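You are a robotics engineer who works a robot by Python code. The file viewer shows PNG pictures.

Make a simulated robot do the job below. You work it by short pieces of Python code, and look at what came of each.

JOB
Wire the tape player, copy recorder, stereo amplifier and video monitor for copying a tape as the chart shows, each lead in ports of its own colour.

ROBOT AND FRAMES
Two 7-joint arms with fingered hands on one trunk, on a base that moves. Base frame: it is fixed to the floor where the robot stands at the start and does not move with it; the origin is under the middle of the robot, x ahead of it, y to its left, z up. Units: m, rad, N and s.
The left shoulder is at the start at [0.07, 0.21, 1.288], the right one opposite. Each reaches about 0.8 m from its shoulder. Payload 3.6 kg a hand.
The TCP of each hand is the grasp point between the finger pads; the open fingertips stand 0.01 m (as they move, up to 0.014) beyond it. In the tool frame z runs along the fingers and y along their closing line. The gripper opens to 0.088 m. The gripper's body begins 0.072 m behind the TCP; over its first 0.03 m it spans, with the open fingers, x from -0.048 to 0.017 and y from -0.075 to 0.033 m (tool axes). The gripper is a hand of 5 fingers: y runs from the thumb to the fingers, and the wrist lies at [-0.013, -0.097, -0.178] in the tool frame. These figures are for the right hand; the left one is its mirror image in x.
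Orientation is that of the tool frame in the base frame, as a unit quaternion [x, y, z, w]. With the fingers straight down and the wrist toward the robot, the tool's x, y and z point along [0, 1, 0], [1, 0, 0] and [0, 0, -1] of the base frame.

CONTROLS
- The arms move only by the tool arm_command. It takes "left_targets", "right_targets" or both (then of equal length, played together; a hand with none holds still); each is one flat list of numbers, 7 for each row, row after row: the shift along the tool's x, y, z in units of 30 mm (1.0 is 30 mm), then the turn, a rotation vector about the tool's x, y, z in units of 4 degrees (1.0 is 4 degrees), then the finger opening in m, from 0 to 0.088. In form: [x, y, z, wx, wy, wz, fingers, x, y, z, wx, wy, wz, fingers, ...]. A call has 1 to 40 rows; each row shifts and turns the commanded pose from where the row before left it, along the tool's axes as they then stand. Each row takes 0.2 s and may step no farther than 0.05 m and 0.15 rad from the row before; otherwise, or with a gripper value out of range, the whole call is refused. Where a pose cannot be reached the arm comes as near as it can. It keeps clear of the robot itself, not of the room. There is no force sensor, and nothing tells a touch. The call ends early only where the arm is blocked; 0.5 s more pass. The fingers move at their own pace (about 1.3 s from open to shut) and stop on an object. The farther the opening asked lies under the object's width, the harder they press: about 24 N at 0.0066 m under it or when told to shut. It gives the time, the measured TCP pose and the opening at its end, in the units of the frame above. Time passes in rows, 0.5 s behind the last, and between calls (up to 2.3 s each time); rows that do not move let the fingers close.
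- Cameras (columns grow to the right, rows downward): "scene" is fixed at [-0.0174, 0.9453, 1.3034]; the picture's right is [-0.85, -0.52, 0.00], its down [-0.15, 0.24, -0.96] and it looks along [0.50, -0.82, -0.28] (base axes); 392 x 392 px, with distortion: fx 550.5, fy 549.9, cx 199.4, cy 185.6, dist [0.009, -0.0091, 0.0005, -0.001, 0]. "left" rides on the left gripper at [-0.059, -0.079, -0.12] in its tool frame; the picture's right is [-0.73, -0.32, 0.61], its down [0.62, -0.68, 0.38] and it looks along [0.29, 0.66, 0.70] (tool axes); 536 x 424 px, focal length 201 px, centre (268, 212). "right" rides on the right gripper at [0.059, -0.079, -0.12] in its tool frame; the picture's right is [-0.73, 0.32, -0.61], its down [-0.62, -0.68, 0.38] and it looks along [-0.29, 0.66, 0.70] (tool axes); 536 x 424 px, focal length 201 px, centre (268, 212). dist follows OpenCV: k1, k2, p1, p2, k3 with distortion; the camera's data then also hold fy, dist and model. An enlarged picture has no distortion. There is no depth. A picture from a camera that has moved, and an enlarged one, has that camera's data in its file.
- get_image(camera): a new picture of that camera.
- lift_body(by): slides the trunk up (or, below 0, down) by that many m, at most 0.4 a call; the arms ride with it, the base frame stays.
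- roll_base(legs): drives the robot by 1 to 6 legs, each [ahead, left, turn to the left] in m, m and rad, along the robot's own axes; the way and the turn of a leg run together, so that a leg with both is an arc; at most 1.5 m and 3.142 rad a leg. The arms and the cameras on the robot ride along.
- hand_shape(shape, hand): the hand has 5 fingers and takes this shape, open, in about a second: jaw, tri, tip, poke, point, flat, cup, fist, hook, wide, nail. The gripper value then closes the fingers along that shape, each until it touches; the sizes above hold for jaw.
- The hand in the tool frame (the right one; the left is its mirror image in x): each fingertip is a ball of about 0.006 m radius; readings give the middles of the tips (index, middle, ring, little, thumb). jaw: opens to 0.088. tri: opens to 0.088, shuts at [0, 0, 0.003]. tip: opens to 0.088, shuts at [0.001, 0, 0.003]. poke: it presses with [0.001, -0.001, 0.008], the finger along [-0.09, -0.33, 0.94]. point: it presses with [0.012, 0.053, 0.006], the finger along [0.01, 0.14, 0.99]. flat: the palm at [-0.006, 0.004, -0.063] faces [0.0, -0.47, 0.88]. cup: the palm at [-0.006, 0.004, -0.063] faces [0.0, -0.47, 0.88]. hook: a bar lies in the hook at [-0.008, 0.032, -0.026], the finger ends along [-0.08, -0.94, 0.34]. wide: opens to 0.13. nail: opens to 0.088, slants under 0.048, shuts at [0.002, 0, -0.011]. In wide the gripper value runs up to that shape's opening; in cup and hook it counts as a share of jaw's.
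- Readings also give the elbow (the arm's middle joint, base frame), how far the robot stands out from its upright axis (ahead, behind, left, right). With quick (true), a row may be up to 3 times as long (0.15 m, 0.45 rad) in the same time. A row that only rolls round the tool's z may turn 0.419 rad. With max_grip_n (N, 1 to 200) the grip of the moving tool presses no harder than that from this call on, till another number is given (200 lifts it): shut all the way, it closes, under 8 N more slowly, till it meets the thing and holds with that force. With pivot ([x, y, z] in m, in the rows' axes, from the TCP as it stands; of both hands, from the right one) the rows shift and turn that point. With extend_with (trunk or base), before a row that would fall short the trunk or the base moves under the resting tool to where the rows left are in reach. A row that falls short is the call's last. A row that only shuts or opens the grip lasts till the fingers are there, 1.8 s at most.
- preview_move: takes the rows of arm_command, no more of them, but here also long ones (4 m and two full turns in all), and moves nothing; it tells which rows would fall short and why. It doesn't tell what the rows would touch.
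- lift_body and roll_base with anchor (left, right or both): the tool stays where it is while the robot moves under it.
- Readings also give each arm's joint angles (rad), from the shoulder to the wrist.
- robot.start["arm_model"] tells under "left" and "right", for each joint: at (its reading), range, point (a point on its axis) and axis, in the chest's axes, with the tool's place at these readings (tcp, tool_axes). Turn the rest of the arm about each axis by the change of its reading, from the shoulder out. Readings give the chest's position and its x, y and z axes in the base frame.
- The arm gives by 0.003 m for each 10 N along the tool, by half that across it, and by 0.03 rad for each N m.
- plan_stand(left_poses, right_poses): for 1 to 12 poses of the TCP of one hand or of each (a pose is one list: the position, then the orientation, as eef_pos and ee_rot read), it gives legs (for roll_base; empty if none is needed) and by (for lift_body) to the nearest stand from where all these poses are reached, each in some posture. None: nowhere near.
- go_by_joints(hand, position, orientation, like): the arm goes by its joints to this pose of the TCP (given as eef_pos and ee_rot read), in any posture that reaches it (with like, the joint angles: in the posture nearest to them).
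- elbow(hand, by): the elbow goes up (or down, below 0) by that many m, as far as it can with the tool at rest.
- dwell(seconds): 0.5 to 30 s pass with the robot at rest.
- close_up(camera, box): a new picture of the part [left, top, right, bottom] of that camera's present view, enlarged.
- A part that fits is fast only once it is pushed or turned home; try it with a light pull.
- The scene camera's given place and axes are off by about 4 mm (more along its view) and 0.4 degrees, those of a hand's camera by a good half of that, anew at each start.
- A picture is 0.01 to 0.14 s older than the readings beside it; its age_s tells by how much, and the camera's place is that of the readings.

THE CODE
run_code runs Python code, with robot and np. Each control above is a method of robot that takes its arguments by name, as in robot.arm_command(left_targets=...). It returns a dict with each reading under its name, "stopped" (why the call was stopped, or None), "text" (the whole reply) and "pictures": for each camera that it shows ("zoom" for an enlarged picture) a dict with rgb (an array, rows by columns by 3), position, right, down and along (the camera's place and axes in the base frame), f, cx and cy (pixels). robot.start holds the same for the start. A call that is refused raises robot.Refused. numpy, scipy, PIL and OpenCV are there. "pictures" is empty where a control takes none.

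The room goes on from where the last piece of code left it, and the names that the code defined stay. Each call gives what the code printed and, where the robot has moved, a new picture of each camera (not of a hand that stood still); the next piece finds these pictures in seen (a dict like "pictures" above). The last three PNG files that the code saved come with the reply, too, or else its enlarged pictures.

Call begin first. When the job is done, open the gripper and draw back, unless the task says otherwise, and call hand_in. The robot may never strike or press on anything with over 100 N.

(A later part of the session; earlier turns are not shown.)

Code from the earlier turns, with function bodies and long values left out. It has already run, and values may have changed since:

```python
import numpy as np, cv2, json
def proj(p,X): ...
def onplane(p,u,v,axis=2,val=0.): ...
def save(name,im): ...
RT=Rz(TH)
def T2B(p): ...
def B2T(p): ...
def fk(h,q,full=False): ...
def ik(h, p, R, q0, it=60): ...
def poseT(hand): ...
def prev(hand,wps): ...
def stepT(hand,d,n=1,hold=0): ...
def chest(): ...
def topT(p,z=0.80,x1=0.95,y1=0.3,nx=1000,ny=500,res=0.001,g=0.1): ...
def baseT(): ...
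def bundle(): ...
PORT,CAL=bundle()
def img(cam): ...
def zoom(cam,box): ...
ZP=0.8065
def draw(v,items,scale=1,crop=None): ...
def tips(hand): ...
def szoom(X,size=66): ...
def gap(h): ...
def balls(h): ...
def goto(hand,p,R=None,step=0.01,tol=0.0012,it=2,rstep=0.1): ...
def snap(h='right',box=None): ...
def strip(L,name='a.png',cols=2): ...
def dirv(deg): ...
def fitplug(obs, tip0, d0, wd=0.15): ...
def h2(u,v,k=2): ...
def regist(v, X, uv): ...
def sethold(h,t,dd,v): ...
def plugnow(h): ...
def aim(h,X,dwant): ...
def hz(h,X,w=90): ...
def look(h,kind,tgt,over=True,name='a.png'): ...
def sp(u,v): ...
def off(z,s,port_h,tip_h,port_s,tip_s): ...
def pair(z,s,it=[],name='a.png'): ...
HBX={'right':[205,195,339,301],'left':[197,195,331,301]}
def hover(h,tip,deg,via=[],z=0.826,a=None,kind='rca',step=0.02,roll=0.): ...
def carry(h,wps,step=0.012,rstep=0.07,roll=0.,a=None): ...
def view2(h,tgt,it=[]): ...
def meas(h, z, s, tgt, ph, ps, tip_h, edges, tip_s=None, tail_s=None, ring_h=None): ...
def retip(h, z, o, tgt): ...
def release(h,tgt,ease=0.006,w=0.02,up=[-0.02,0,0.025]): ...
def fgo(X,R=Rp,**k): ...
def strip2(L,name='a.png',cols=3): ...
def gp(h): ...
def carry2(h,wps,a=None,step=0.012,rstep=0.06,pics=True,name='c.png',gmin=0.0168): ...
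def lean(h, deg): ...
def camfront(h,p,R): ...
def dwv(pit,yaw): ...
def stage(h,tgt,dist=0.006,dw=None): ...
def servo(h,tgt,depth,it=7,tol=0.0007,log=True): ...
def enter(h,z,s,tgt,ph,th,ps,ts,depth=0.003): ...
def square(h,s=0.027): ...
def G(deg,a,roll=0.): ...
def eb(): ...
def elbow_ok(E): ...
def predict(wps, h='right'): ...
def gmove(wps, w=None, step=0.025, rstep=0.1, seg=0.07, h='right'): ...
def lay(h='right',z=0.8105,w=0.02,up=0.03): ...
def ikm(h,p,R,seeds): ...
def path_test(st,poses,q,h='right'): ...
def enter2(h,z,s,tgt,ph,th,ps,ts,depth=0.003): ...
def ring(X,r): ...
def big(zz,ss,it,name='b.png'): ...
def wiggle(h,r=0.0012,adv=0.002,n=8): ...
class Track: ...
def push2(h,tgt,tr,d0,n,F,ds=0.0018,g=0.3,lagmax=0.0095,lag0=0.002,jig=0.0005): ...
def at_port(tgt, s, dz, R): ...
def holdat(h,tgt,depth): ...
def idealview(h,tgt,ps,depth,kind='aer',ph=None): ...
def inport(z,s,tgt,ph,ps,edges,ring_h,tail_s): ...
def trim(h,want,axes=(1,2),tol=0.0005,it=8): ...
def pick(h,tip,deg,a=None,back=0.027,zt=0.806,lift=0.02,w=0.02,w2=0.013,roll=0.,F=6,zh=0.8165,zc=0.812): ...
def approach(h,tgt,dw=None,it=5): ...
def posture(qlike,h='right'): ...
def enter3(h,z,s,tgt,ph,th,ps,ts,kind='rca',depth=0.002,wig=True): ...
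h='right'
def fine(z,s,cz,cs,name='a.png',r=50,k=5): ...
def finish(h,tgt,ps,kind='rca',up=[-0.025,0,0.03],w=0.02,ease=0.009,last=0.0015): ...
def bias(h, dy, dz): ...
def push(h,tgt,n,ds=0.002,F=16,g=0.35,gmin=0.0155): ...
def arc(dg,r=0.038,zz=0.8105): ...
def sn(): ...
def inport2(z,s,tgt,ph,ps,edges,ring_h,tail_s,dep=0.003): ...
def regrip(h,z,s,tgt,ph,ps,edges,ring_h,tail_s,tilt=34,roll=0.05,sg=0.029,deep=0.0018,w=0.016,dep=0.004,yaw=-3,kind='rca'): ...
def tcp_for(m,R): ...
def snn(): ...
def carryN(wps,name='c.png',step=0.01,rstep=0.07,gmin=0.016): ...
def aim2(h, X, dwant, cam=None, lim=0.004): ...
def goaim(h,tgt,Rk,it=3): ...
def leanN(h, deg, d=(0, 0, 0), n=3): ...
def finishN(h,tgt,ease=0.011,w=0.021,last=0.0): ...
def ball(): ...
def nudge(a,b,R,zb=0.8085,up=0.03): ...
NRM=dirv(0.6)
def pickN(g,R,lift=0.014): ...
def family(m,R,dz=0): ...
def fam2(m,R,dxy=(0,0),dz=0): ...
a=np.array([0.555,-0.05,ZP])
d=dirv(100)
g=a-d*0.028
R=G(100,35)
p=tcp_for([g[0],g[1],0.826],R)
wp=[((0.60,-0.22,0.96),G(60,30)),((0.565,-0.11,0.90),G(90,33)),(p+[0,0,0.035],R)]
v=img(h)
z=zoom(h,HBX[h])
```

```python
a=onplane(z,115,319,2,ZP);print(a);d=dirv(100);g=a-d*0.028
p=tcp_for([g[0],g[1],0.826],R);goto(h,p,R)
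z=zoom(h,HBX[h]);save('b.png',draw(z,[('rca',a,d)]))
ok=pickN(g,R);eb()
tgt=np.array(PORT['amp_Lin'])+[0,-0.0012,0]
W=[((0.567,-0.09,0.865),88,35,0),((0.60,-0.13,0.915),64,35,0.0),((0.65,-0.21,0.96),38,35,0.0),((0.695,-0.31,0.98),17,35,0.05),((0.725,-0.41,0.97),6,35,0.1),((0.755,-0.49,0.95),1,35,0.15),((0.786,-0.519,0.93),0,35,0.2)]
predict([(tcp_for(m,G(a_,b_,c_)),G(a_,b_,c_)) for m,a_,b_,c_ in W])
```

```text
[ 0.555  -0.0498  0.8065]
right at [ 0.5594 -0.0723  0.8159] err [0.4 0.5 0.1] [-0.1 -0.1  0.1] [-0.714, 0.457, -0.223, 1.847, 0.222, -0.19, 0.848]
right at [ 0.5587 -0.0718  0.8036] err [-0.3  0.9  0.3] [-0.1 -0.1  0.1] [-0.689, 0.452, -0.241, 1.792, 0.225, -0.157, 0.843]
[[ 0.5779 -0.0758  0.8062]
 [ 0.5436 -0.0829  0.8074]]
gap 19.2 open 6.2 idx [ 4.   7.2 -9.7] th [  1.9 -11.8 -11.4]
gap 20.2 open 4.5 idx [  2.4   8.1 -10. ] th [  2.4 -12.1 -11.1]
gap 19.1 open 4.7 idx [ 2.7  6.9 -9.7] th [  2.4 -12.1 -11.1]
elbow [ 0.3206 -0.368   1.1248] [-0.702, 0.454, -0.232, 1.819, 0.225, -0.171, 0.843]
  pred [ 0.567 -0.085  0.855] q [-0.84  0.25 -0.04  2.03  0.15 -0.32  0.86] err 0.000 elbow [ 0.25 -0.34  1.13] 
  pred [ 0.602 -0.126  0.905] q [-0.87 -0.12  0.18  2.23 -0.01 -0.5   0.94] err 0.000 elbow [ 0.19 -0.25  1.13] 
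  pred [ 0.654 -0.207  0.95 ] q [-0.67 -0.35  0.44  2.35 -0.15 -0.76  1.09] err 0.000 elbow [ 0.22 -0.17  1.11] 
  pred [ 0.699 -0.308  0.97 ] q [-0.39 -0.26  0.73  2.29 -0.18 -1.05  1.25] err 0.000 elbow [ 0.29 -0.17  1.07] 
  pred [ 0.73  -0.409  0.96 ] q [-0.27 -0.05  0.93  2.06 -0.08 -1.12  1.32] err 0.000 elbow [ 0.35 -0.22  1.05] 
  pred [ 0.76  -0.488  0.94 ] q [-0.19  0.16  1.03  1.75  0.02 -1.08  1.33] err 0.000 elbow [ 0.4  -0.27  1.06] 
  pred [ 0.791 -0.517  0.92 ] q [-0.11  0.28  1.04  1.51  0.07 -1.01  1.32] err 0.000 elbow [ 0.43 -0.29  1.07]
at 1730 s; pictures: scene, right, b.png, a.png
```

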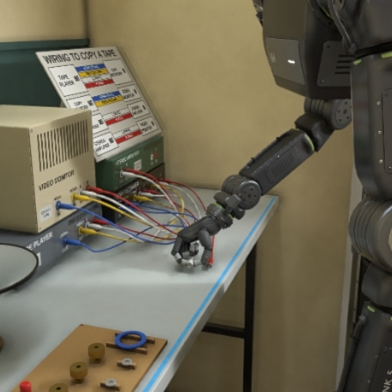

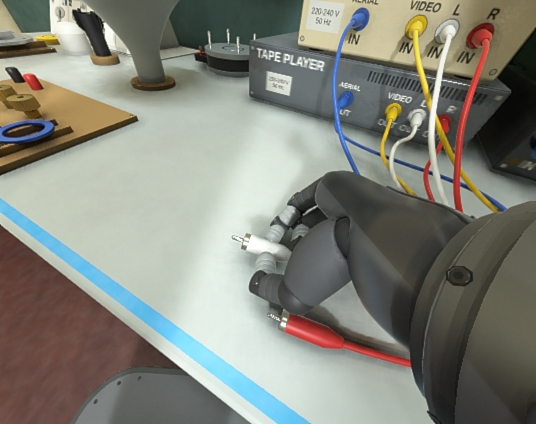

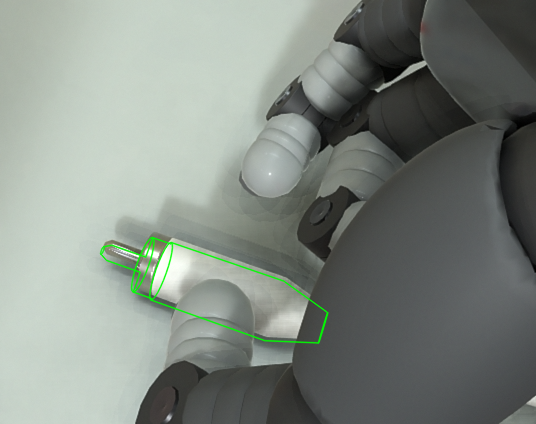

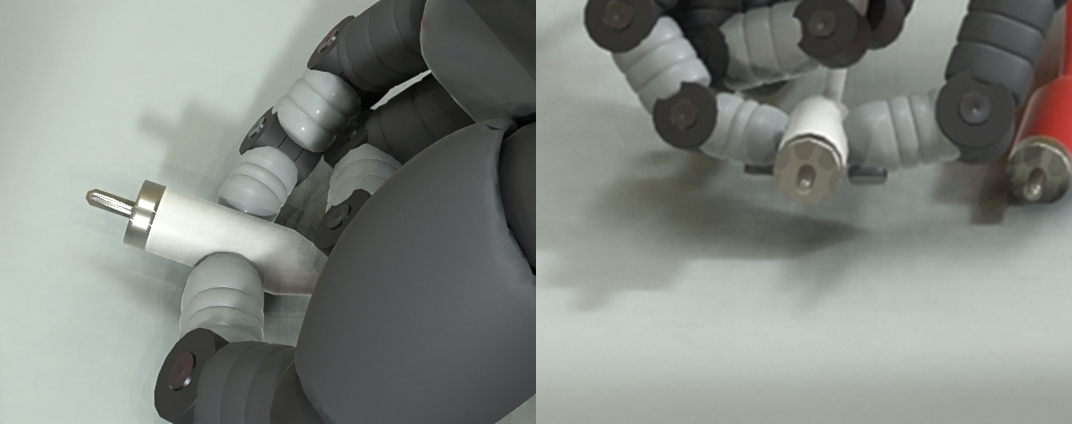

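```python
W=[((0.567,-0.09,0.865),88,37,0),((0.60,-0.13,0.915),64,40,0.0),((0.65,-0.21,0.96),38,42,0.0),((0.695,-0.31,0.98),17,42,0.05),((0.725,-0.41,0.97),6,40,0.1),((0.755,-0.49,0.95),1,37,0.15),((0.786,-0.519,0.93),0,35,0.2)]
ok=carryN(W[:4])
save('b.png',cv2.resize(zoom('scene',[90,150,280,290])['rgb'],None,fx=2,fy=2,interpolation=cv2.INTER_CUBIC))
```

```text
[ 0.5654 -0.0907  0.8658] 88 gap 19.1 open 4.7 idx [ 2.7  6.9 -9.7] th [  2.4 -12.1 -11.1] [-0.846, 0.279, -0.049, 2.014, 0.182, -0.271, 0.873]
[ 0.5976 -0.1271  0.9135] 64 gap 19.1 open 4.6 idx [ 2.7  6.9 -9.7] th [  2.4 -12.1 -11.1] [-0.899, -0.065, 0.155, 2.189, 0.002, -0.382, 1.047]
[ 0.6489 -0.2092  0.9609] 38 gap 19.1 open 4.6 idx [ 2.7  6.9 -9.7] th [  2.4 -12.1 -11.1] [-0.834, -0.087, 0.29, 2.313, -0.342, -0.644, 1.616]
[ 0.6969 -0.3069  0.9802] 17 gap 19.1 open 4.6 idx [ 2.7  6.9 -9.7] th [  2.4 -12.1 -11.1] [-0.763, 0.194, 0.412, 2.278, -0.309, -1.012, 2.037]
at 1739 s; pictures: scene, right, c.png, b.png
```

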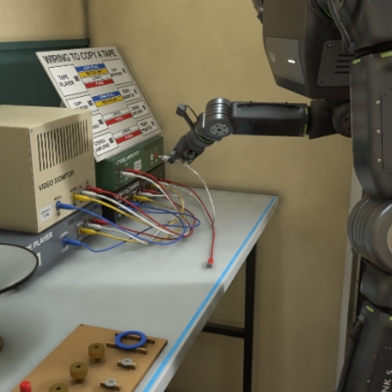

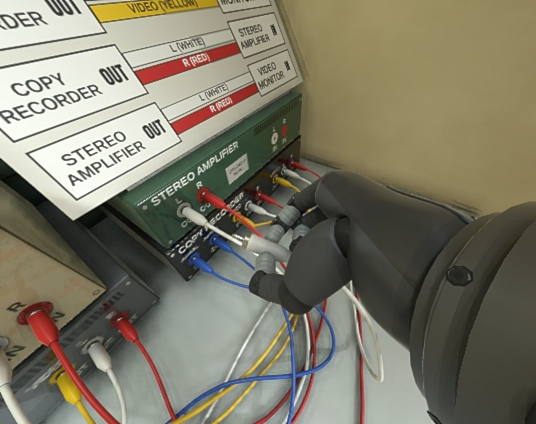

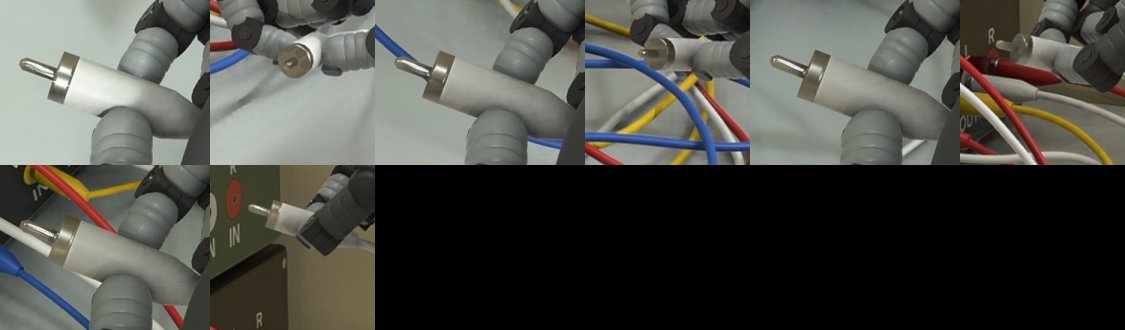

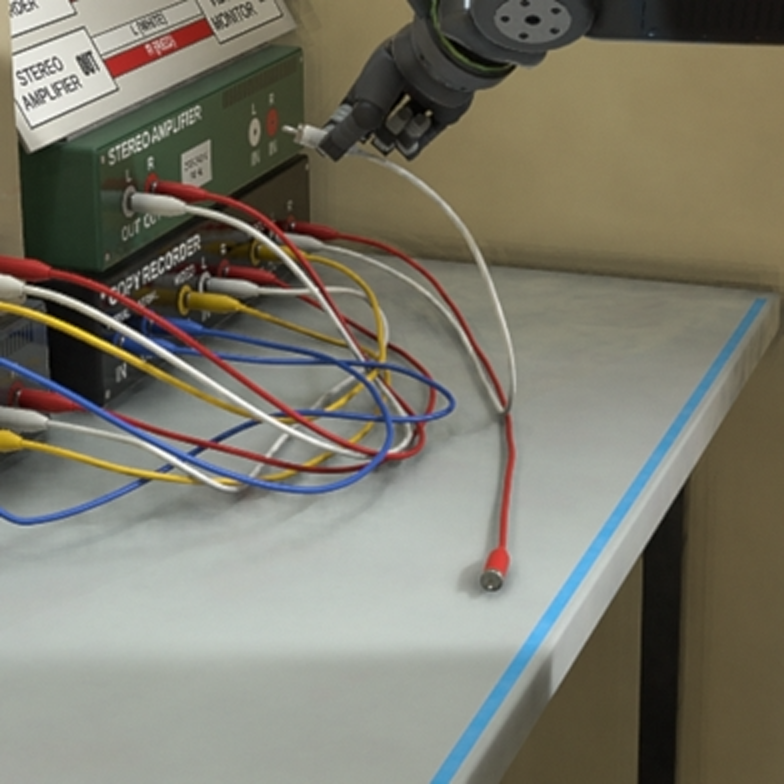

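```python
eb();predict([(tcp_for(m,G(a_,b_,c_)),G(a_,b_,c_)) for m,a_,b_,c_ in W[4:]])
ok=carryN(W[4:]);eb()
z=hz(h,np.mean(tips(h),0)+[0.028,0,0]);s=szoom(tgt+[-0.02,0,0]);pair(z,s,[('pt',tgt)]);print(camfront(h,*poseT(h)))
```

```text
elbow [ 0.2684 -0.3287  1.1196] [-0.763, 0.194, 0.412, 2.278, -0.309, -1.012, 2.037]
  pred [ 0.73  -0.408  0.96 ] q [-0.69  0.33  0.61  2.06 -0.08 -1.05  2.05] err 0.000 elbow [ 0.31 -0.36  1.12] 
  pred [ 0.76  -0.488  0.94 ] q [-0.63  0.5   0.69  1.75  0.13 -0.99  2.01] err 0.000 elbow [ 0.35 -0.39  1.13] 
  pred [ 0.791 -0.517  0.92 ] q [-0.53  0.62  0.65  1.51  0.25 -0.93  1.95] err 0.000 elbow [ 0.4  -0.4   1.13] 
[ 0.7246 -0.4089  0.9692] 6 gap 19.1 open 4.6 idx [ 2.7  6.9 -9.7] th [  2.4 -12.1 -11.1] [-0.707, 0.333, 0.604, 2.066, -0.082, -1.047, 2.07]
[ 0.7555 -0.4866  0.9501] 1 gap 19.1 open 4.6 idx [ 2.7  6.9 -9.7] th [  2.4 -12.1 -11.1] [-0.637, 0.492, 0.693, 1.773, 0.124, -0.997, 2.004]
[ 0.7859 -0.5169  0.93  ] 0 gap 19.1 open 5.1 idx [ 2.7  6.9 -9.7] th [  1.6 -12.1 -11.6] [-0.541, 0.609, 0.66, 1.529, 0.253, -0.923, 1.946]
elbow [ 0.3952 -0.3981  1.1362] [-0.541, 0.609, 0.66, 1.529, 0.253, -0.923, 1.946]
0.7853173400412505
at 1746 s; pictures: scene, right, c.png, a.png
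```

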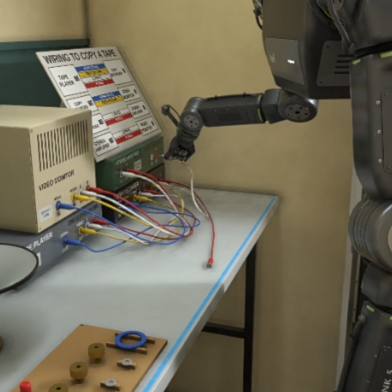

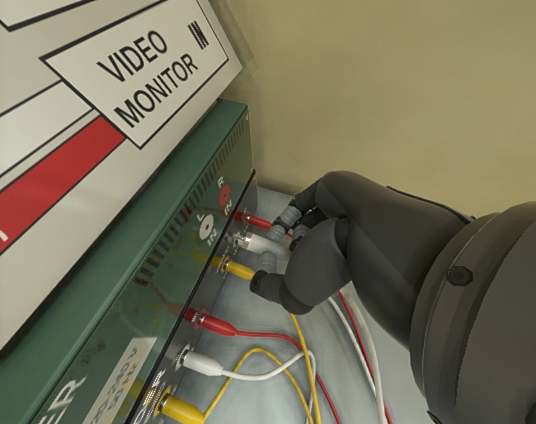

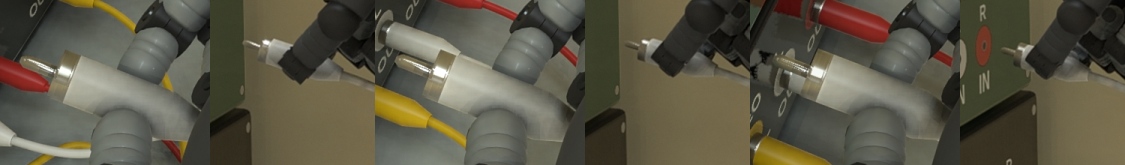

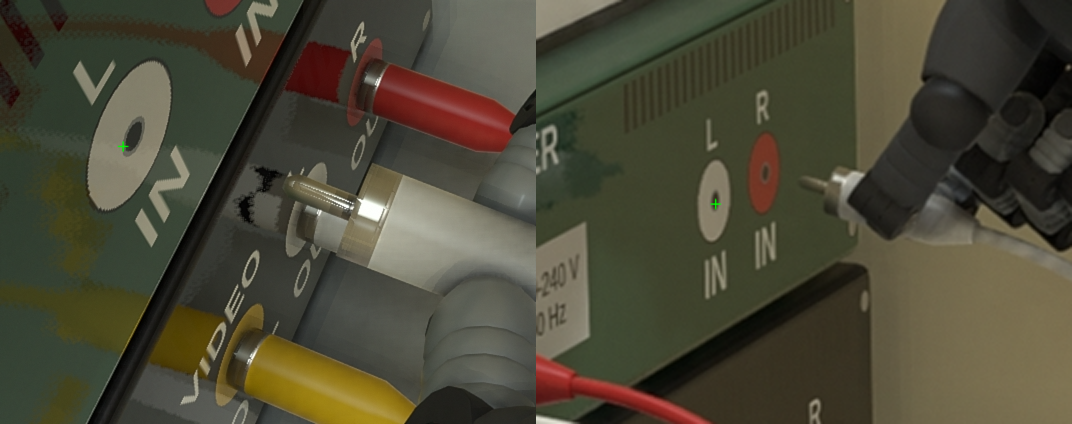

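```python
zz,ss,t,dd=meas(h,z,s,tgt,(133,137),(715.5,201),(283,183),[(403,175),(465,199),(367,266),(425,290)],tip_s=(800,180),tail_s=(975,233),ring_h=(385,221))
pair(zz,ss,[('rca',t,dd)],name='c.png')
pk,Rk,k=aim2(h,tgt,NRM,cam=0.85,lim=0.006);print(pk,k,np.degrees(np.arcsin(Rk[0,2])),Rk, camfront(h,pk,Rk), pk+Rk@np.array([0.059,-0.079,-0.12]))
predict([(pk-NRM*0.005,Rk),(pk+NRM*0.012,Rk)])
z,s=goaim(h,tgt,Rk)
u=proj(z,tgt);print(u);fine(z,s,(int(u[0])+10,int(u[1])+5),(728,202),name='b.png')
```

```text
tip [ 0.8125 -0.5174  0.9358] yaw 2.2 pitch 12.4 maxres 0.9
offset [23.6 -1.9 -7.5] axis-mid [ 0.1 -1.5 -0. ]
[ 0.811  -0.5188  0.9173] 0 23.20181190799116 [[ 0.9167 -0.0663  0.394 ]
 [-0.1358 -0.9792  0.1511]
 [ 0.3757 -0.192  -0.9066]] 0.8401879293242753 [ 0.823  -0.4675  1.0635]
  pred [ 0.806 -0.519  0.917] q [-0.41  0.76  0.54  1.39  0.34 -1.15  1.89] err 0.000 elbow [ 0.45 -0.41  1.15] 
  pred [ 0.823 -0.519  0.917] q [-0.33  0.79  0.5   1.32  0.34 -1.14  1.88] err 0.000 elbow [ 0.46 -0.41  1.15] 
cam at touch 0.8401882034774478
 off [ 4.5 -1.3 -0.7] off [ 4.4 -0.5  0. ] off [ 3.9 -0.8  0. ]
pred off [ 3.9 -0.8  0. ] gap 19.1 open 4.7 idx [ 2.7  6.9 -9.7] th [  1.6 -12.1 -11.6]
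[175.8081 172.6558]
at 1750 s; pictures: scene, right, c.png, a.png, b.png
```

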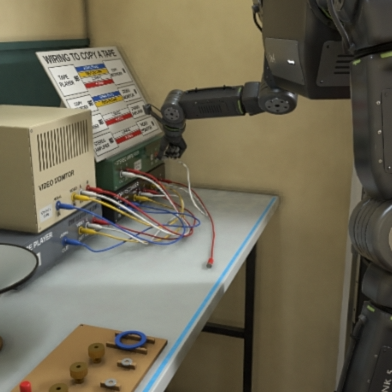

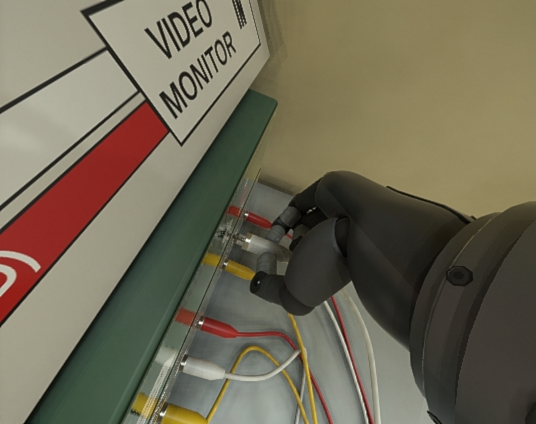

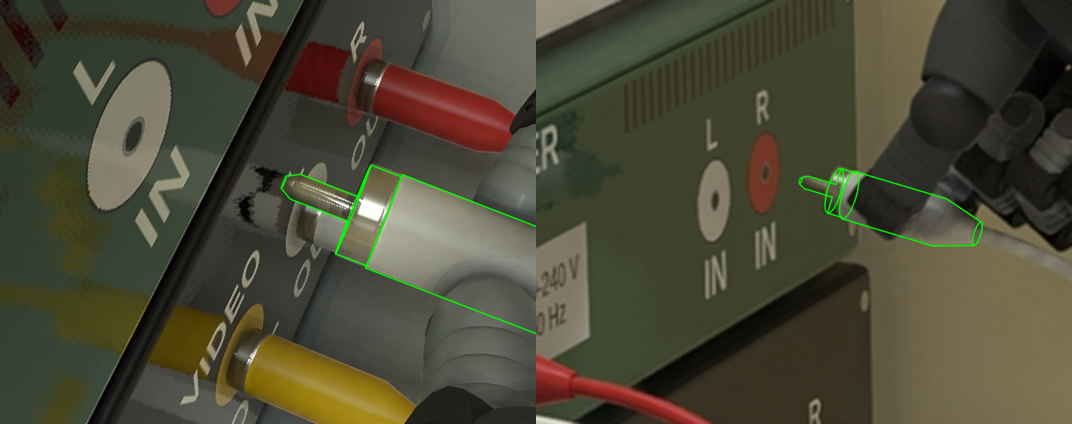

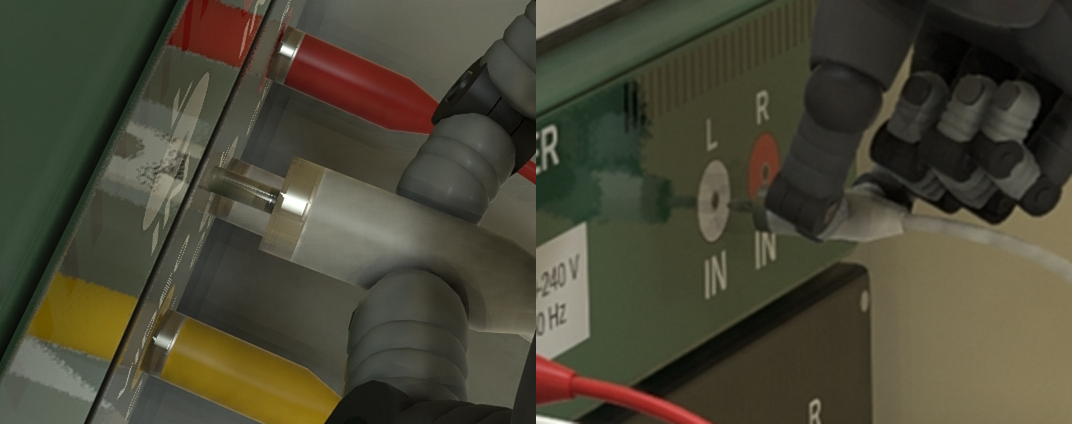

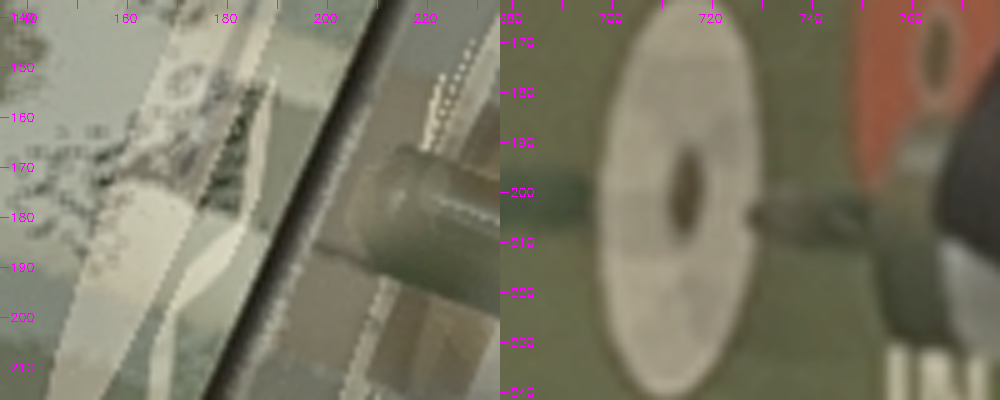

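```python
z,s=enter3(h,z,s,tgt,(179,151.5),(205,174.5),(715,201),(727,204.5),'rca',depth=0.003,wig=False);print(camfront(h,*poseT(h)))
u=proj(z,tgt);fine(z,s,(int(u[0])+10,int(u[1])-5),(728,202),name='b.png')
```

```text
port [ 0.8371 -0.5219  0.9283] [0.0002, 0.0002] tip [ 0.8332 -0.5204  0.9281] [0.0003, 0.0003] offset mm [ 3.9 -1.5  0.2]
 off [ 3.5 -0.6 -0.6] off [ 3.4 -0.2  0.8] off [ 3.  -0.3  1. ] off [ 1.6 -0.4  0.2]
[-3.   1.6 -0.3]
gap 19.0 open 4.2 idx [ 2.7  6.9 -9.7] th [  0.6 -12.  -10.6] [ 0.8139 -0.521   0.9179]
0.8438507952421316
at 1753 s; pictures: scene, right, a.png, b.png
```

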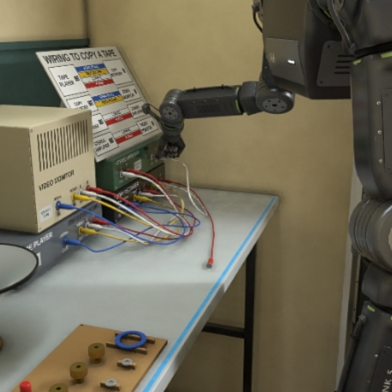

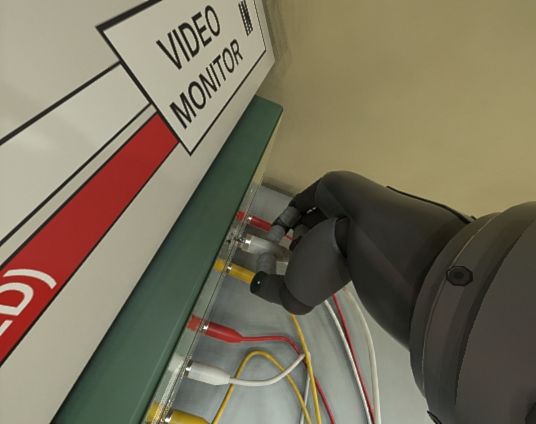

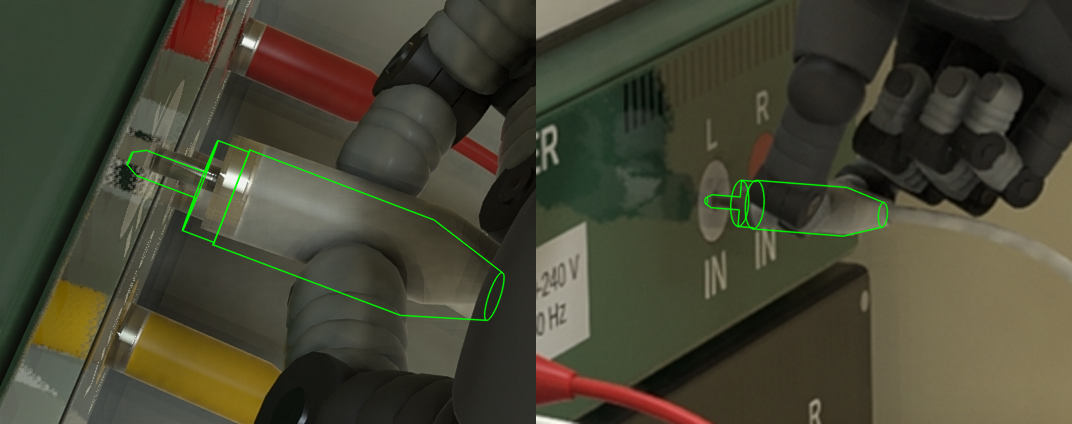

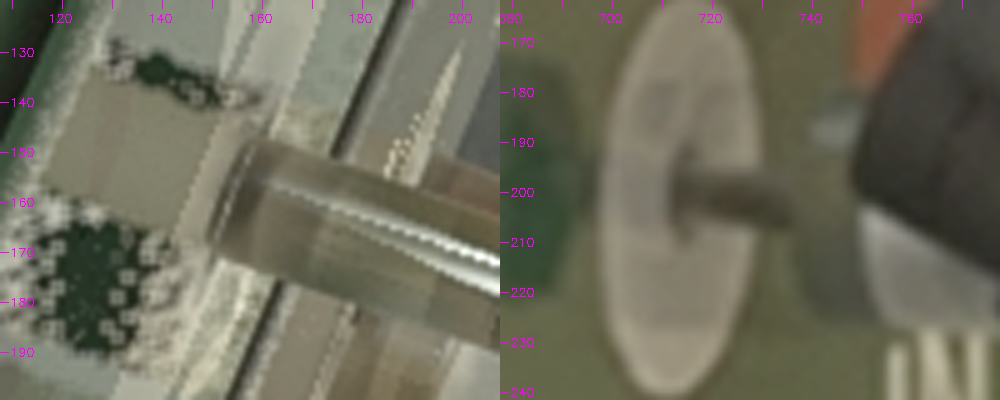

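```python
tgt=np.array([0.8370,-0.5205,0.9283]);holdat(h,tgt,0.002);bias(h,0.001,0.0002)
push(h,tgt,4,ds=0.002,F=16,g=0.6,gmin=0.015)
z,s=idealview(h,tgt,(715,201),0.009,'rca');print(camfront(h,*poseT(h)))
```

```text
F 16 gap 19.6 open 4.6 
 off [-2.3 -0.7  0.1] gap 17.6 open 4.3 
 off [-3.3 -0.1 -0.7] gap 18.5 open 4.3 
 off [-4.2  0.6 -0.7] gap 17.5 open 4.2 
 off [-5.1  0.4 -0. ] gap 17.5 open 4.3 
gap 17.5 open 4.3 idx [  4.4   6.2 -10.9] th [ -0.1 -10.7 -12.3] [ 0.8171 -0.5204  0.9181]
0.8467821206503043
at 1757 s; pictures: scene, right, a.png
```

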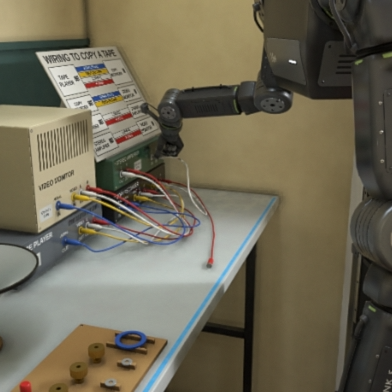

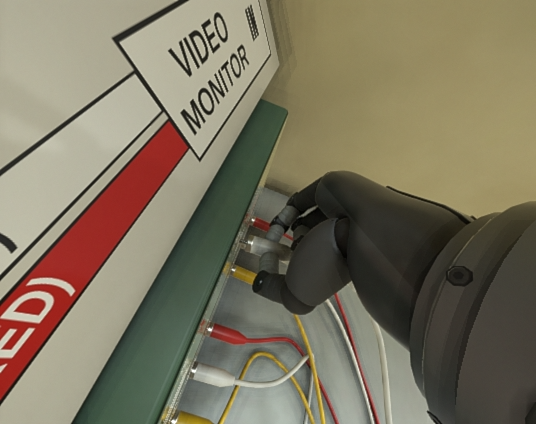

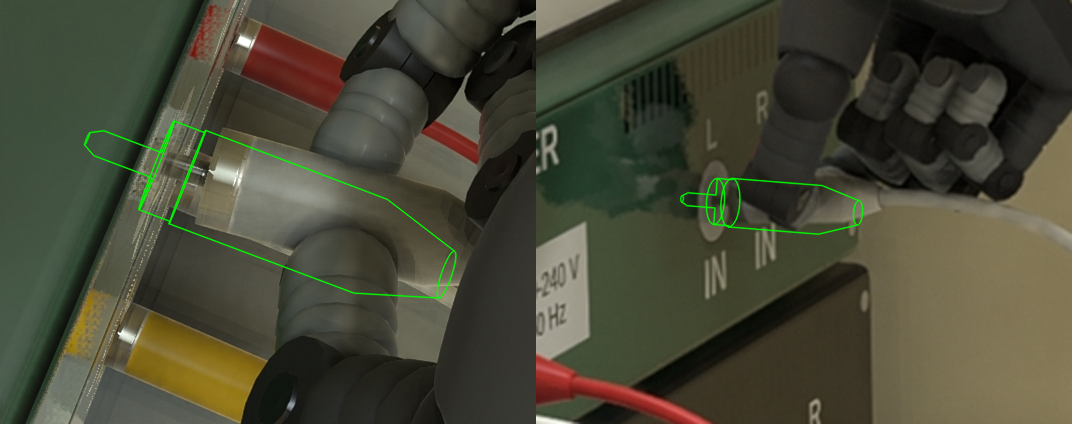

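```python
t,dd,cor=inport2(z,s,tgt,(162,159),(715,201),[(255,137),(440,183),(228,230),(290,250)],(241,184),(880,198),dep=0.0035)
bias(h,cor[1],cor[2])
stepT(h,[0.0005,cor[1]*1.1,cor[2]*1.1],n=2,hold=2);print(np.round((tgt-plugnow(h)[0])*1000,1),gap(h))
z,s=idealview(h,tgt,(715,201),0.009,'rca');print(camfront(h,*poseT(h)))
```

```text
tip [ 0.8403 -0.5199  0.9281] yaw 4.7 pitch -4.5 maxres 1.4
depth 3.3 s 25.6 move hand dy dz [ 1.6 -1.8]
[-5.7  0.2  0.8] gap 18.1 open 4.8 idx [  3.6   6.7 -11.1] th [  1.  -11.2 -11.8]
gap 18.1 open 4.8 idx [  3.6   6.7 -11.1] th [  1.  -11.2 -11.8] [ 0.8177 -0.5186  0.9154]
0.8471517190822719
at 1758 s; pictures: scene, a.png
```

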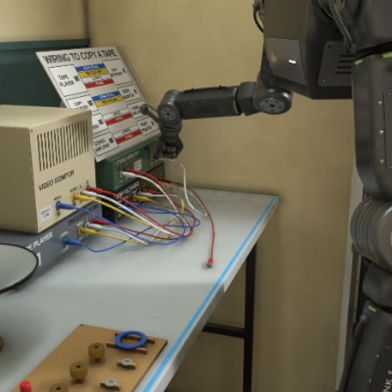

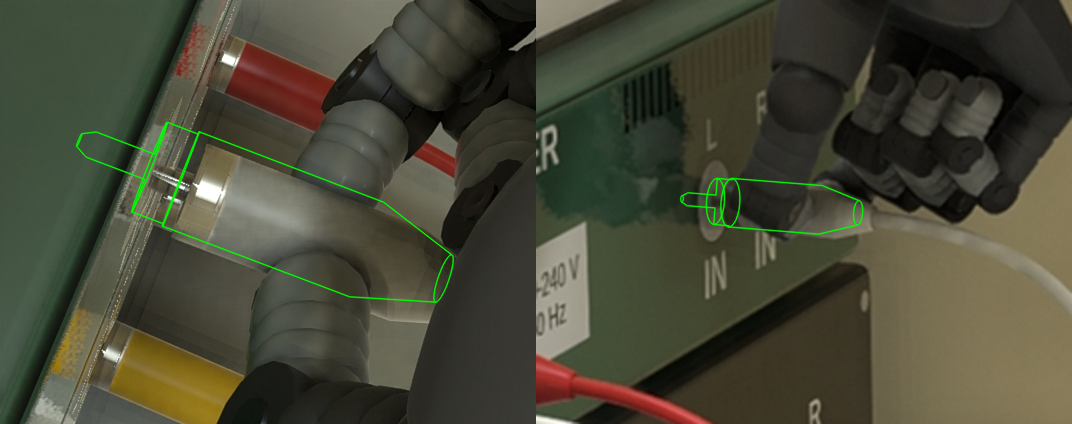

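```python
bias(h,-0.0002,0.0)
push(h,tgt,3,ds=0.002,F=18,g=0.5,gmin=0.015)
z,s=idealview(h,tgt,(715,201),0.009,'rca');print(camfront(h,*poseT(h)))
```

```text
F 18 gap 18.1 open 4.5 
 off [-5.5 -0.3  0.1] gap 18.1 open 4.5 
 off [-10.3  -0.4  -0.7] gap 18.1 open 4.5 
 off [-11.6   0.6   0.6] gap 18.1 open 4.5 
gap 18.1 open 4.5 idx [  3.6   6.7 -11.1] th [  1.  -11.2 -11.8] [ 0.8236 -0.5192  0.9156]
0.8530623282466882
at 1761 s; pictures: scene, right, a.png
```

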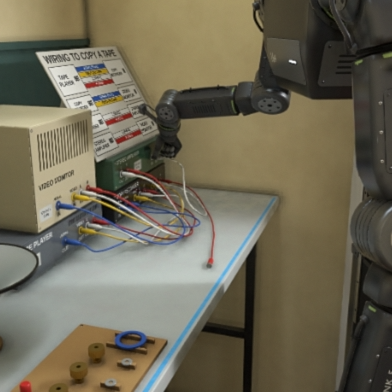

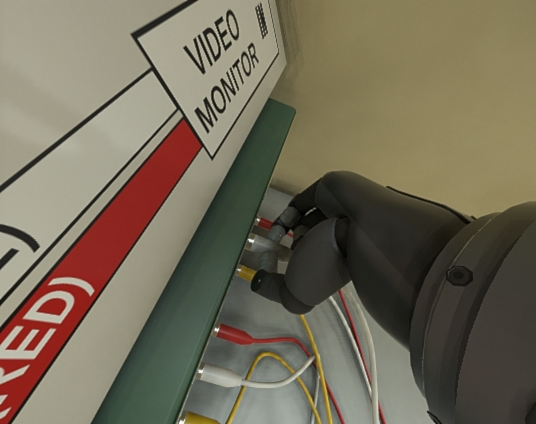

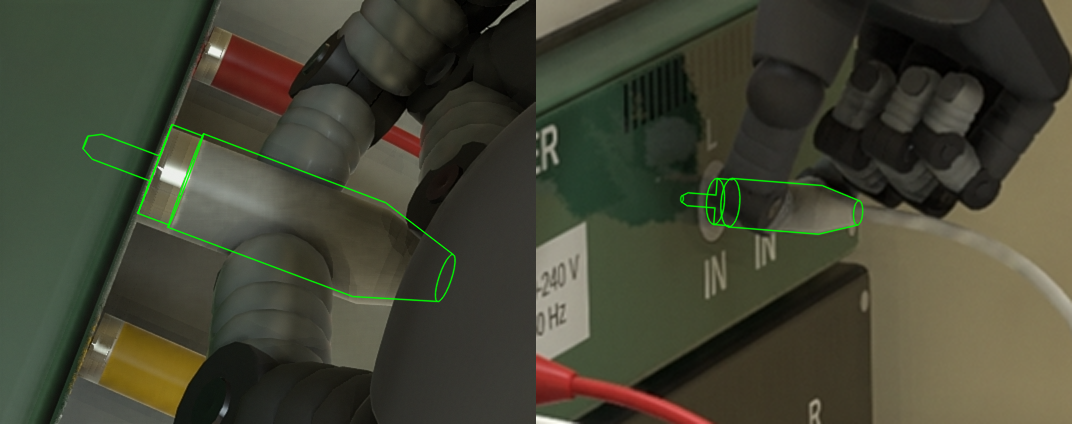

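```python
z,s=finishN(h,tgt,ease=0.010,last=0.001)
save('a.png',cv2.resize(zoom('scene',[90,140,280,290])['rgb'],None,fx=2,fy=2,interpolation=cv2.INTER_CUBIC))
```

```text
[-12.1   0.6   0.6] gap 18.1 open 4.6 idx [  3.6   6.7 -11.1] th [  1.  -11.2 -11.8]
eased [-7.7 -0.2 -0.3]
at 1767 s; pictures: scene, right, b.png, a.png
```

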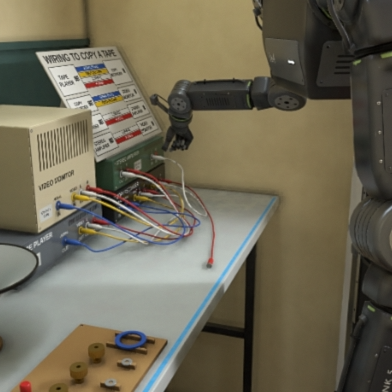

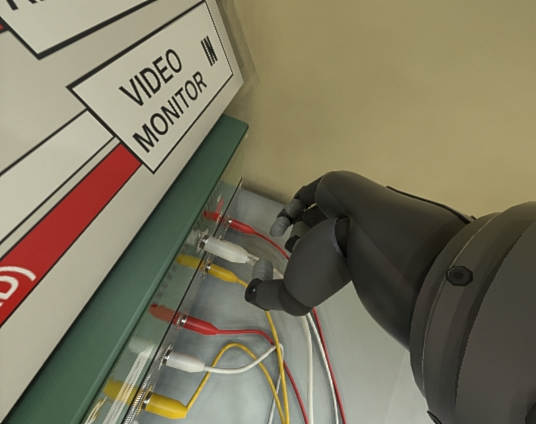

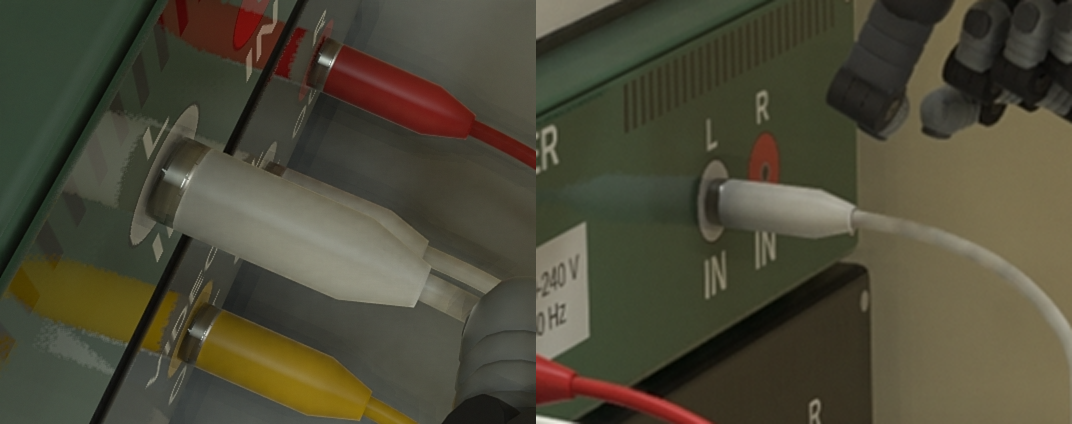

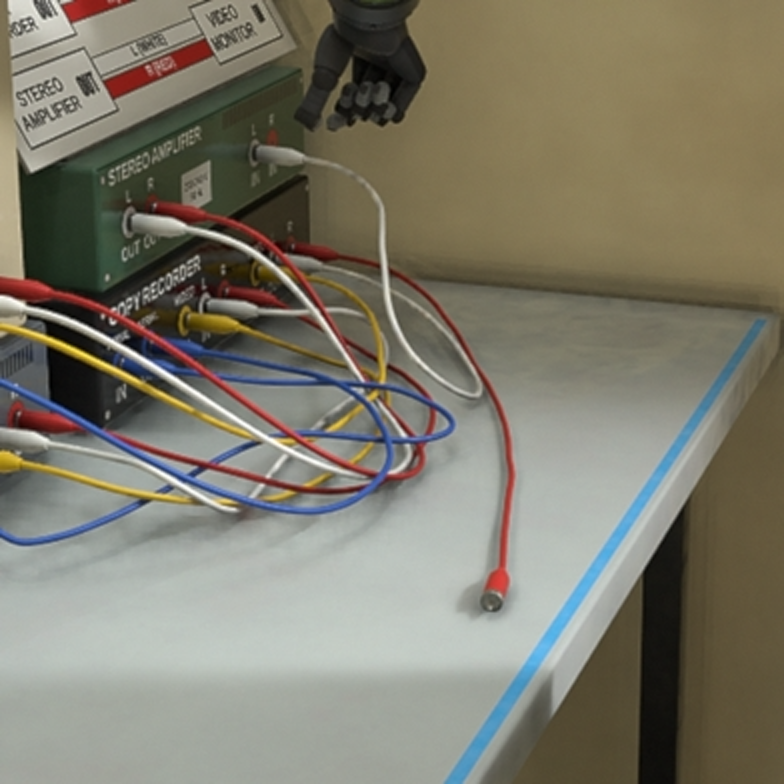

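```python
a=np.array([0.5235,-0.097,ZP]);d=dirv(100);g=a-d*0.028
R=G(100,35);p=tcp_for([g[0],g[1],0.826],R)
wp=[((0.72,-0.48,0.99),G(5,28,0.1)),((0.64,-0.34,0.99),G(30,30)),((0.585,-0.23,0.95),G(62,31)),((0.54,-0.15,0.89),G(90,33)),(p+[0,0,0.025],R)]
predict(wp);prev(h,wp+[(p,R),(p-[0,0,0.02],R)])
gmove(wp);goto(h,p,R)
z=zoom(h,HBX[h]);save('a.png',draw(z,[('rca',a,d)]));print(tips(h))
```

```text
pred [ 0.72 -0.48  0.99] q [-0.83  0.54  0.8   2.    0.27 -1.2   1.89] err 0.000 elbow [ 0.33 -0.42  1.17] 
  pred [ 0.64 -0.34  0.99] q [-1.08  0.27  0.56  2.41 -0.05 -0.94  1.8 ] err 0.000 elbow [ 0.23 -0.38  1.19] 
  pred [ 0.585 -0.23   0.95 ] q [-1.15  0.29  0.3   2.38 -0.15 -0.5   1.54] err 0.026 elbow [ 0.22 -0.38  1.21] 
  pred [ 0.54 -0.15  0.89] q [-1.1   0.5   0.01  2.17 -0.18 -0.23  1.36] err 0.000 elbow [ 0.27 -0.42  1.2 ] 
  pred [ 0.528 -0.12   0.841] q [-0.92  0.58 -0.17  1.96 -0.19 -0.1   1.32] err 0.000 elbow [ 0.31 -0.41  1.17] 
every row is in reach
right fingertips at the last pose, as now bent (base frame): [[0.559, 0.0, 0.805], [0.551, -0.031, 0.824], [0.554, -0.046, 0.822], [0.557, -0.057, 0.82], [0.528, -0.014, 0.805]]
at [ 0.5254 -0.1212  0.8403] [-2.1 -1.3 -0.5] [ 0.  -0.1  0.1] elbow [ 0.3009 -0.4054  1.1722] [-0.927, 0.539, -0.14, 1.951, 0.152, -0.091, 0.956]
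right at [ 0.5278 -0.121   0.8154] err [ 0.3 -1.  -0.4] [-0.   0.4 -0.3] [-0.857, 0.524, -0.183, 1.841, 0.157, -0.045, 0.951]
(array([ 0.5451, -0.1221,  0.8245]), array([ 0.5121, -0.1282,  0.8256]))
at 1781 s; pictures: scene, right, a.png
```

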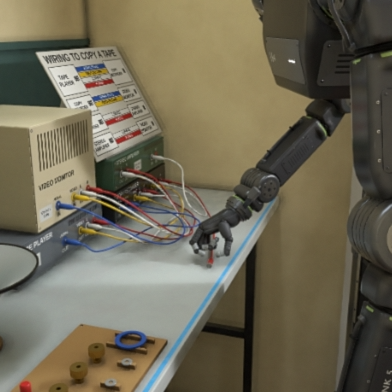

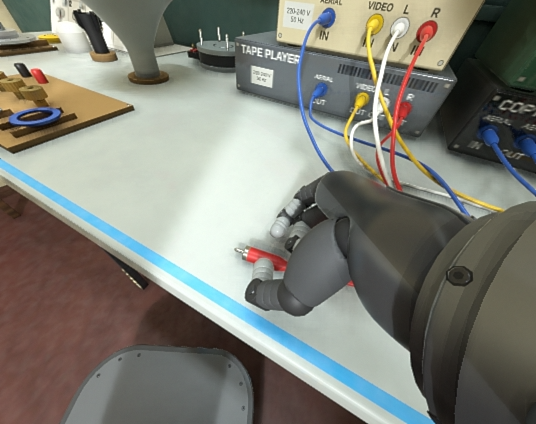

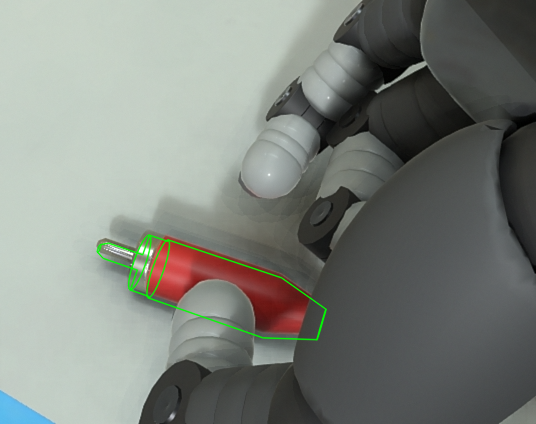

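```python
a=onplane(z,97,245,2,ZP);print(a);g=a-d*0.028
ok=pickN(g,R);eb()
tgt=np.array(PORT['amp_Rin'])+[0.0005,-0.002,0.0005]
W=[((0.538,-0.135,0.865),88,37,0),((0.58,-0.17,0.915),64,40,0.0),((0.635,-0.245,0.96),38,42,0.0),((0.68,-0.35,0.98),17,42,0.1),((0.70,-0.46,0.985),6,41,0.25),((0.725,-0.54,0.97),1,39,0.45),((0.76,-0.554,0.948),0,37,0.55),((0.786,-0.553,0.931),0,35,0.6)]
predict([(tcp_for(m,G(a_,b_,c_)),G(a_,b_,c_)) for m,a_,b_,c_ in W])
if ok: ok=carryN(W[:4]);eb()
```

```text
[ 0.5239 -0.0963  0.8065]
right at [ 0.5265 -0.1191  0.8031] err [-1.5  0.2 -0.2] [ 0.2 -0.3  0.2] [-0.827, 0.518, -0.204, 1.785, 0.154, -0.005, 0.944]
[[ 0.545  -0.1203  0.8073]
 [ 0.512  -0.1268  0.8079]]
gap 18.2 open 6.9 idx [  2.7   6.7 -11.5] th [  1.8 -11.5 -11.9]
gap 19.4 open 5.0 idx [  3.1   7.2 -10.8] th [  1.8 -12.2 -10.6]
gap 20.2 open 5.5 idx [  3.1   7.2 -10.8] th [  3.1 -12.9 -12.6]
elbow [ 0.3061 -0.3924  1.1539] [-0.846, 0.52, -0.194, 1.812, 0.155, -0.016, 0.941]
  pred [ 0.538 -0.13   0.855] q [-0.98  0.36 -0.02  2.    0.16 -0.13  0.96] err 0.000 elbow [ 0.25 -0.38  1.17] 
  pred [ 0.582 -0.165  0.905] q [-1.    0.01  0.21  2.19  0.13 -0.29  1.03] err 0.000 elbow [ 0.19 -0.3   1.16] 
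  pred [ 0.64  -0.241  0.95 ] q [-0.81 -0.26  0.5   2.3   0.05 -0.55  1.16] err 0.000 elbow [ 0.19 -0.21  1.13] 
  pred [ 0.685 -0.347  0.971] q [-0.56 -0.17  0.8   2.25  0.07 -0.9   1.35] err 0.000 elbow [ 0.26 -0.22  1.08] 
  pred [ 0.705 -0.457  0.976] q [-0.49  0.1   1.02  2.03  0.31 -1.07  1.44] err 0.000 elbow [ 0.31 -0.29  1.08] 
  pred [ 0.73  -0.536  0.961] q [-0.44  0.36  1.13  1.64  0.58 -1.13  1.39] err 0.000 elbow [ 0.36 -0.35  1.1 ] 
  pred [ 0.765 -0.549  0.939] q [-0.34  0.49  1.08  1.38  0.65 -1.12  1.35] err 0.000 elbow [ 0.41 -0.37  1.11] 
  pred [ 0.791 -0.547  0.923] q [-0.25  0.58  1.02  1.2   0.68 -1.11  1.31] err 0.000 elbow [ 0.44 -0.37  1.11] 
[ 0.5369 -0.1353  0.8663] 88 gap 20.2 open 5.5 idx [  3.1   7.2 -10.8] th [  3.1 -12.9 -12.6] [-0.983, 0.36, -0.014, 2.004, 0.164, -0.127, 0.958]
[ 0.5763 -0.1696  0.9171] 64 gap 20.2 open 5.5 idx [  3.1   7.2 -10.8] th [  3.1 -12.9 -12.6] [-1.014, 0.002, 0.218, 2.189, 0.14, -0.278, 1.016]
[ 0.6337 -0.2397  0.9602] 38 gap 20.2 open 5.5 idx [  3.1   7.2 -10.8] th [  3.1 -12.9 -12.6] [-0.897, -0.103, 0.393, 2.302, -0.18, -0.555, 1.51]
[ 0.6822 -0.3481  0.9812] 17 gap 19.6 open 4.5 idx [ 4.3  6.4 -9.5] th [  3.1 -12.9 -12.6] [-0.798, 0.108, 0.602, 2.257, -0.075, -0.894, 1.847]
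elbow [ 0.2463 -0.3168  1.1228] [-0.798, 0.108, 0.602, 2.257, -0.075, -0.894, 1.847]
at 1799 s; pictures: scene, right, a.png, c.png
```

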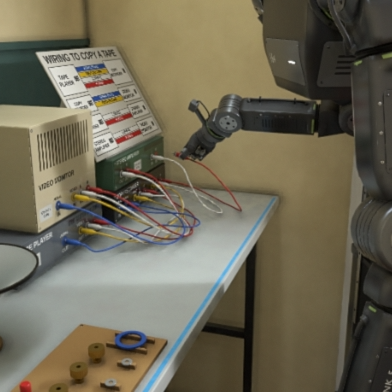

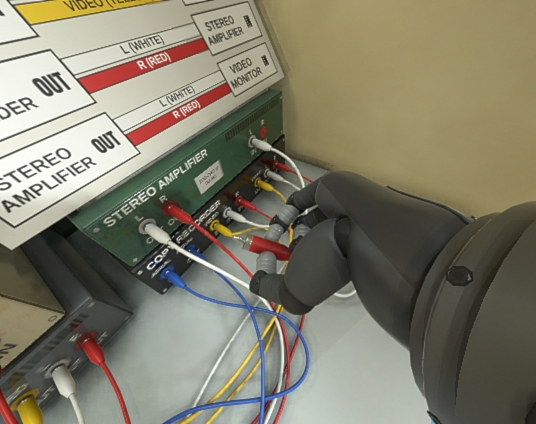

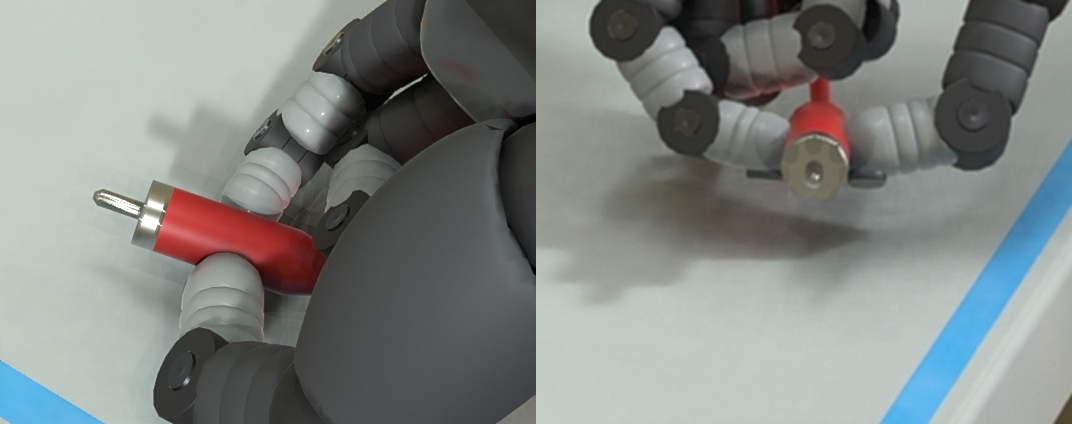

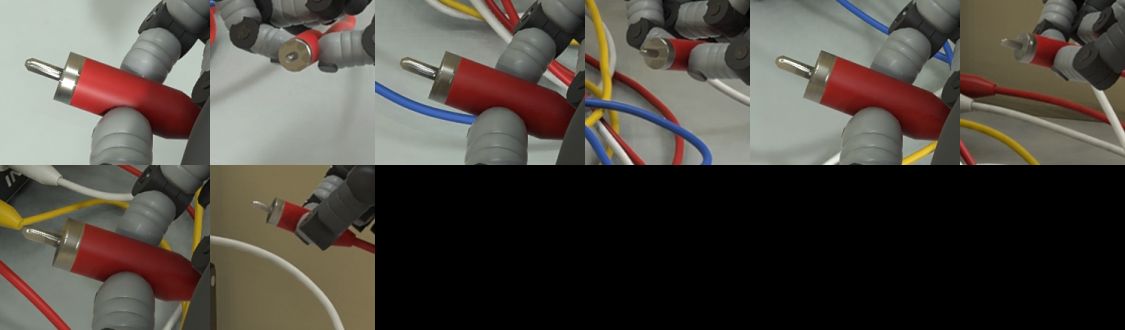

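```python
W2=[((0.715,-0.455,0.985),6,41,0.25),((0.74,-0.535,0.975),1,39,0.45),((0.765,-0.555,0.95),0,37,0.55),((0.786,-0.554,0.931),0,35,0.6)]
ok=carryN(W2);eb()
z=hz(h,np.mean(tips(h),0)+[0.028,0,0]);s=szoom(tgt+[-0.02,0,0]);pair(z,s,[('pt',tgt)]);print(camfront(h,*poseT(h)))
```

```text
[ 0.7145 -0.4538  0.9851] 6 gap 19.7 open 4.9 idx [  3.2   7.4 -10.3] th [  2.8 -12.2 -12. ] [-0.766, 0.342, 0.815, 2.018, 0.291, -0.976, 1.888]
[ 0.7408 -0.5336  0.9792] 1 gap 19.9 open 4.9 idx [  3.2   7.4 -10.3] th [  2.  -12.3 -12.9] [-0.747, 0.559, 0.922, 1.656, 0.703, -0.935, 1.758]
[ 0.7645 -0.552   0.9486] 0 gap 18.6 open 5.2 idx [  3.2   7.4 -10.3] th [  1.2 -11.  -12.3] [-0.644, 0.668, 0.864, 1.389, 0.881, -0.906, 1.621]
[ 0.7869 -0.5527  0.9332] 0 gap 18.6 open 5.2 idx [  3.2   7.4 -10.3] th [  1.2 -11.  -12.3] [-0.536, 0.737, 0.792, 1.223, 0.955, -0.906, 1.545]
elbow [ 0.421  -0.4223  1.156 ] [-0.536, 0.737, 0.792, 1.223, 0.955, -0.906, 1.545]
0.7863108420320374
at 1808 s; pictures: scene, right, c.png, a.png
```

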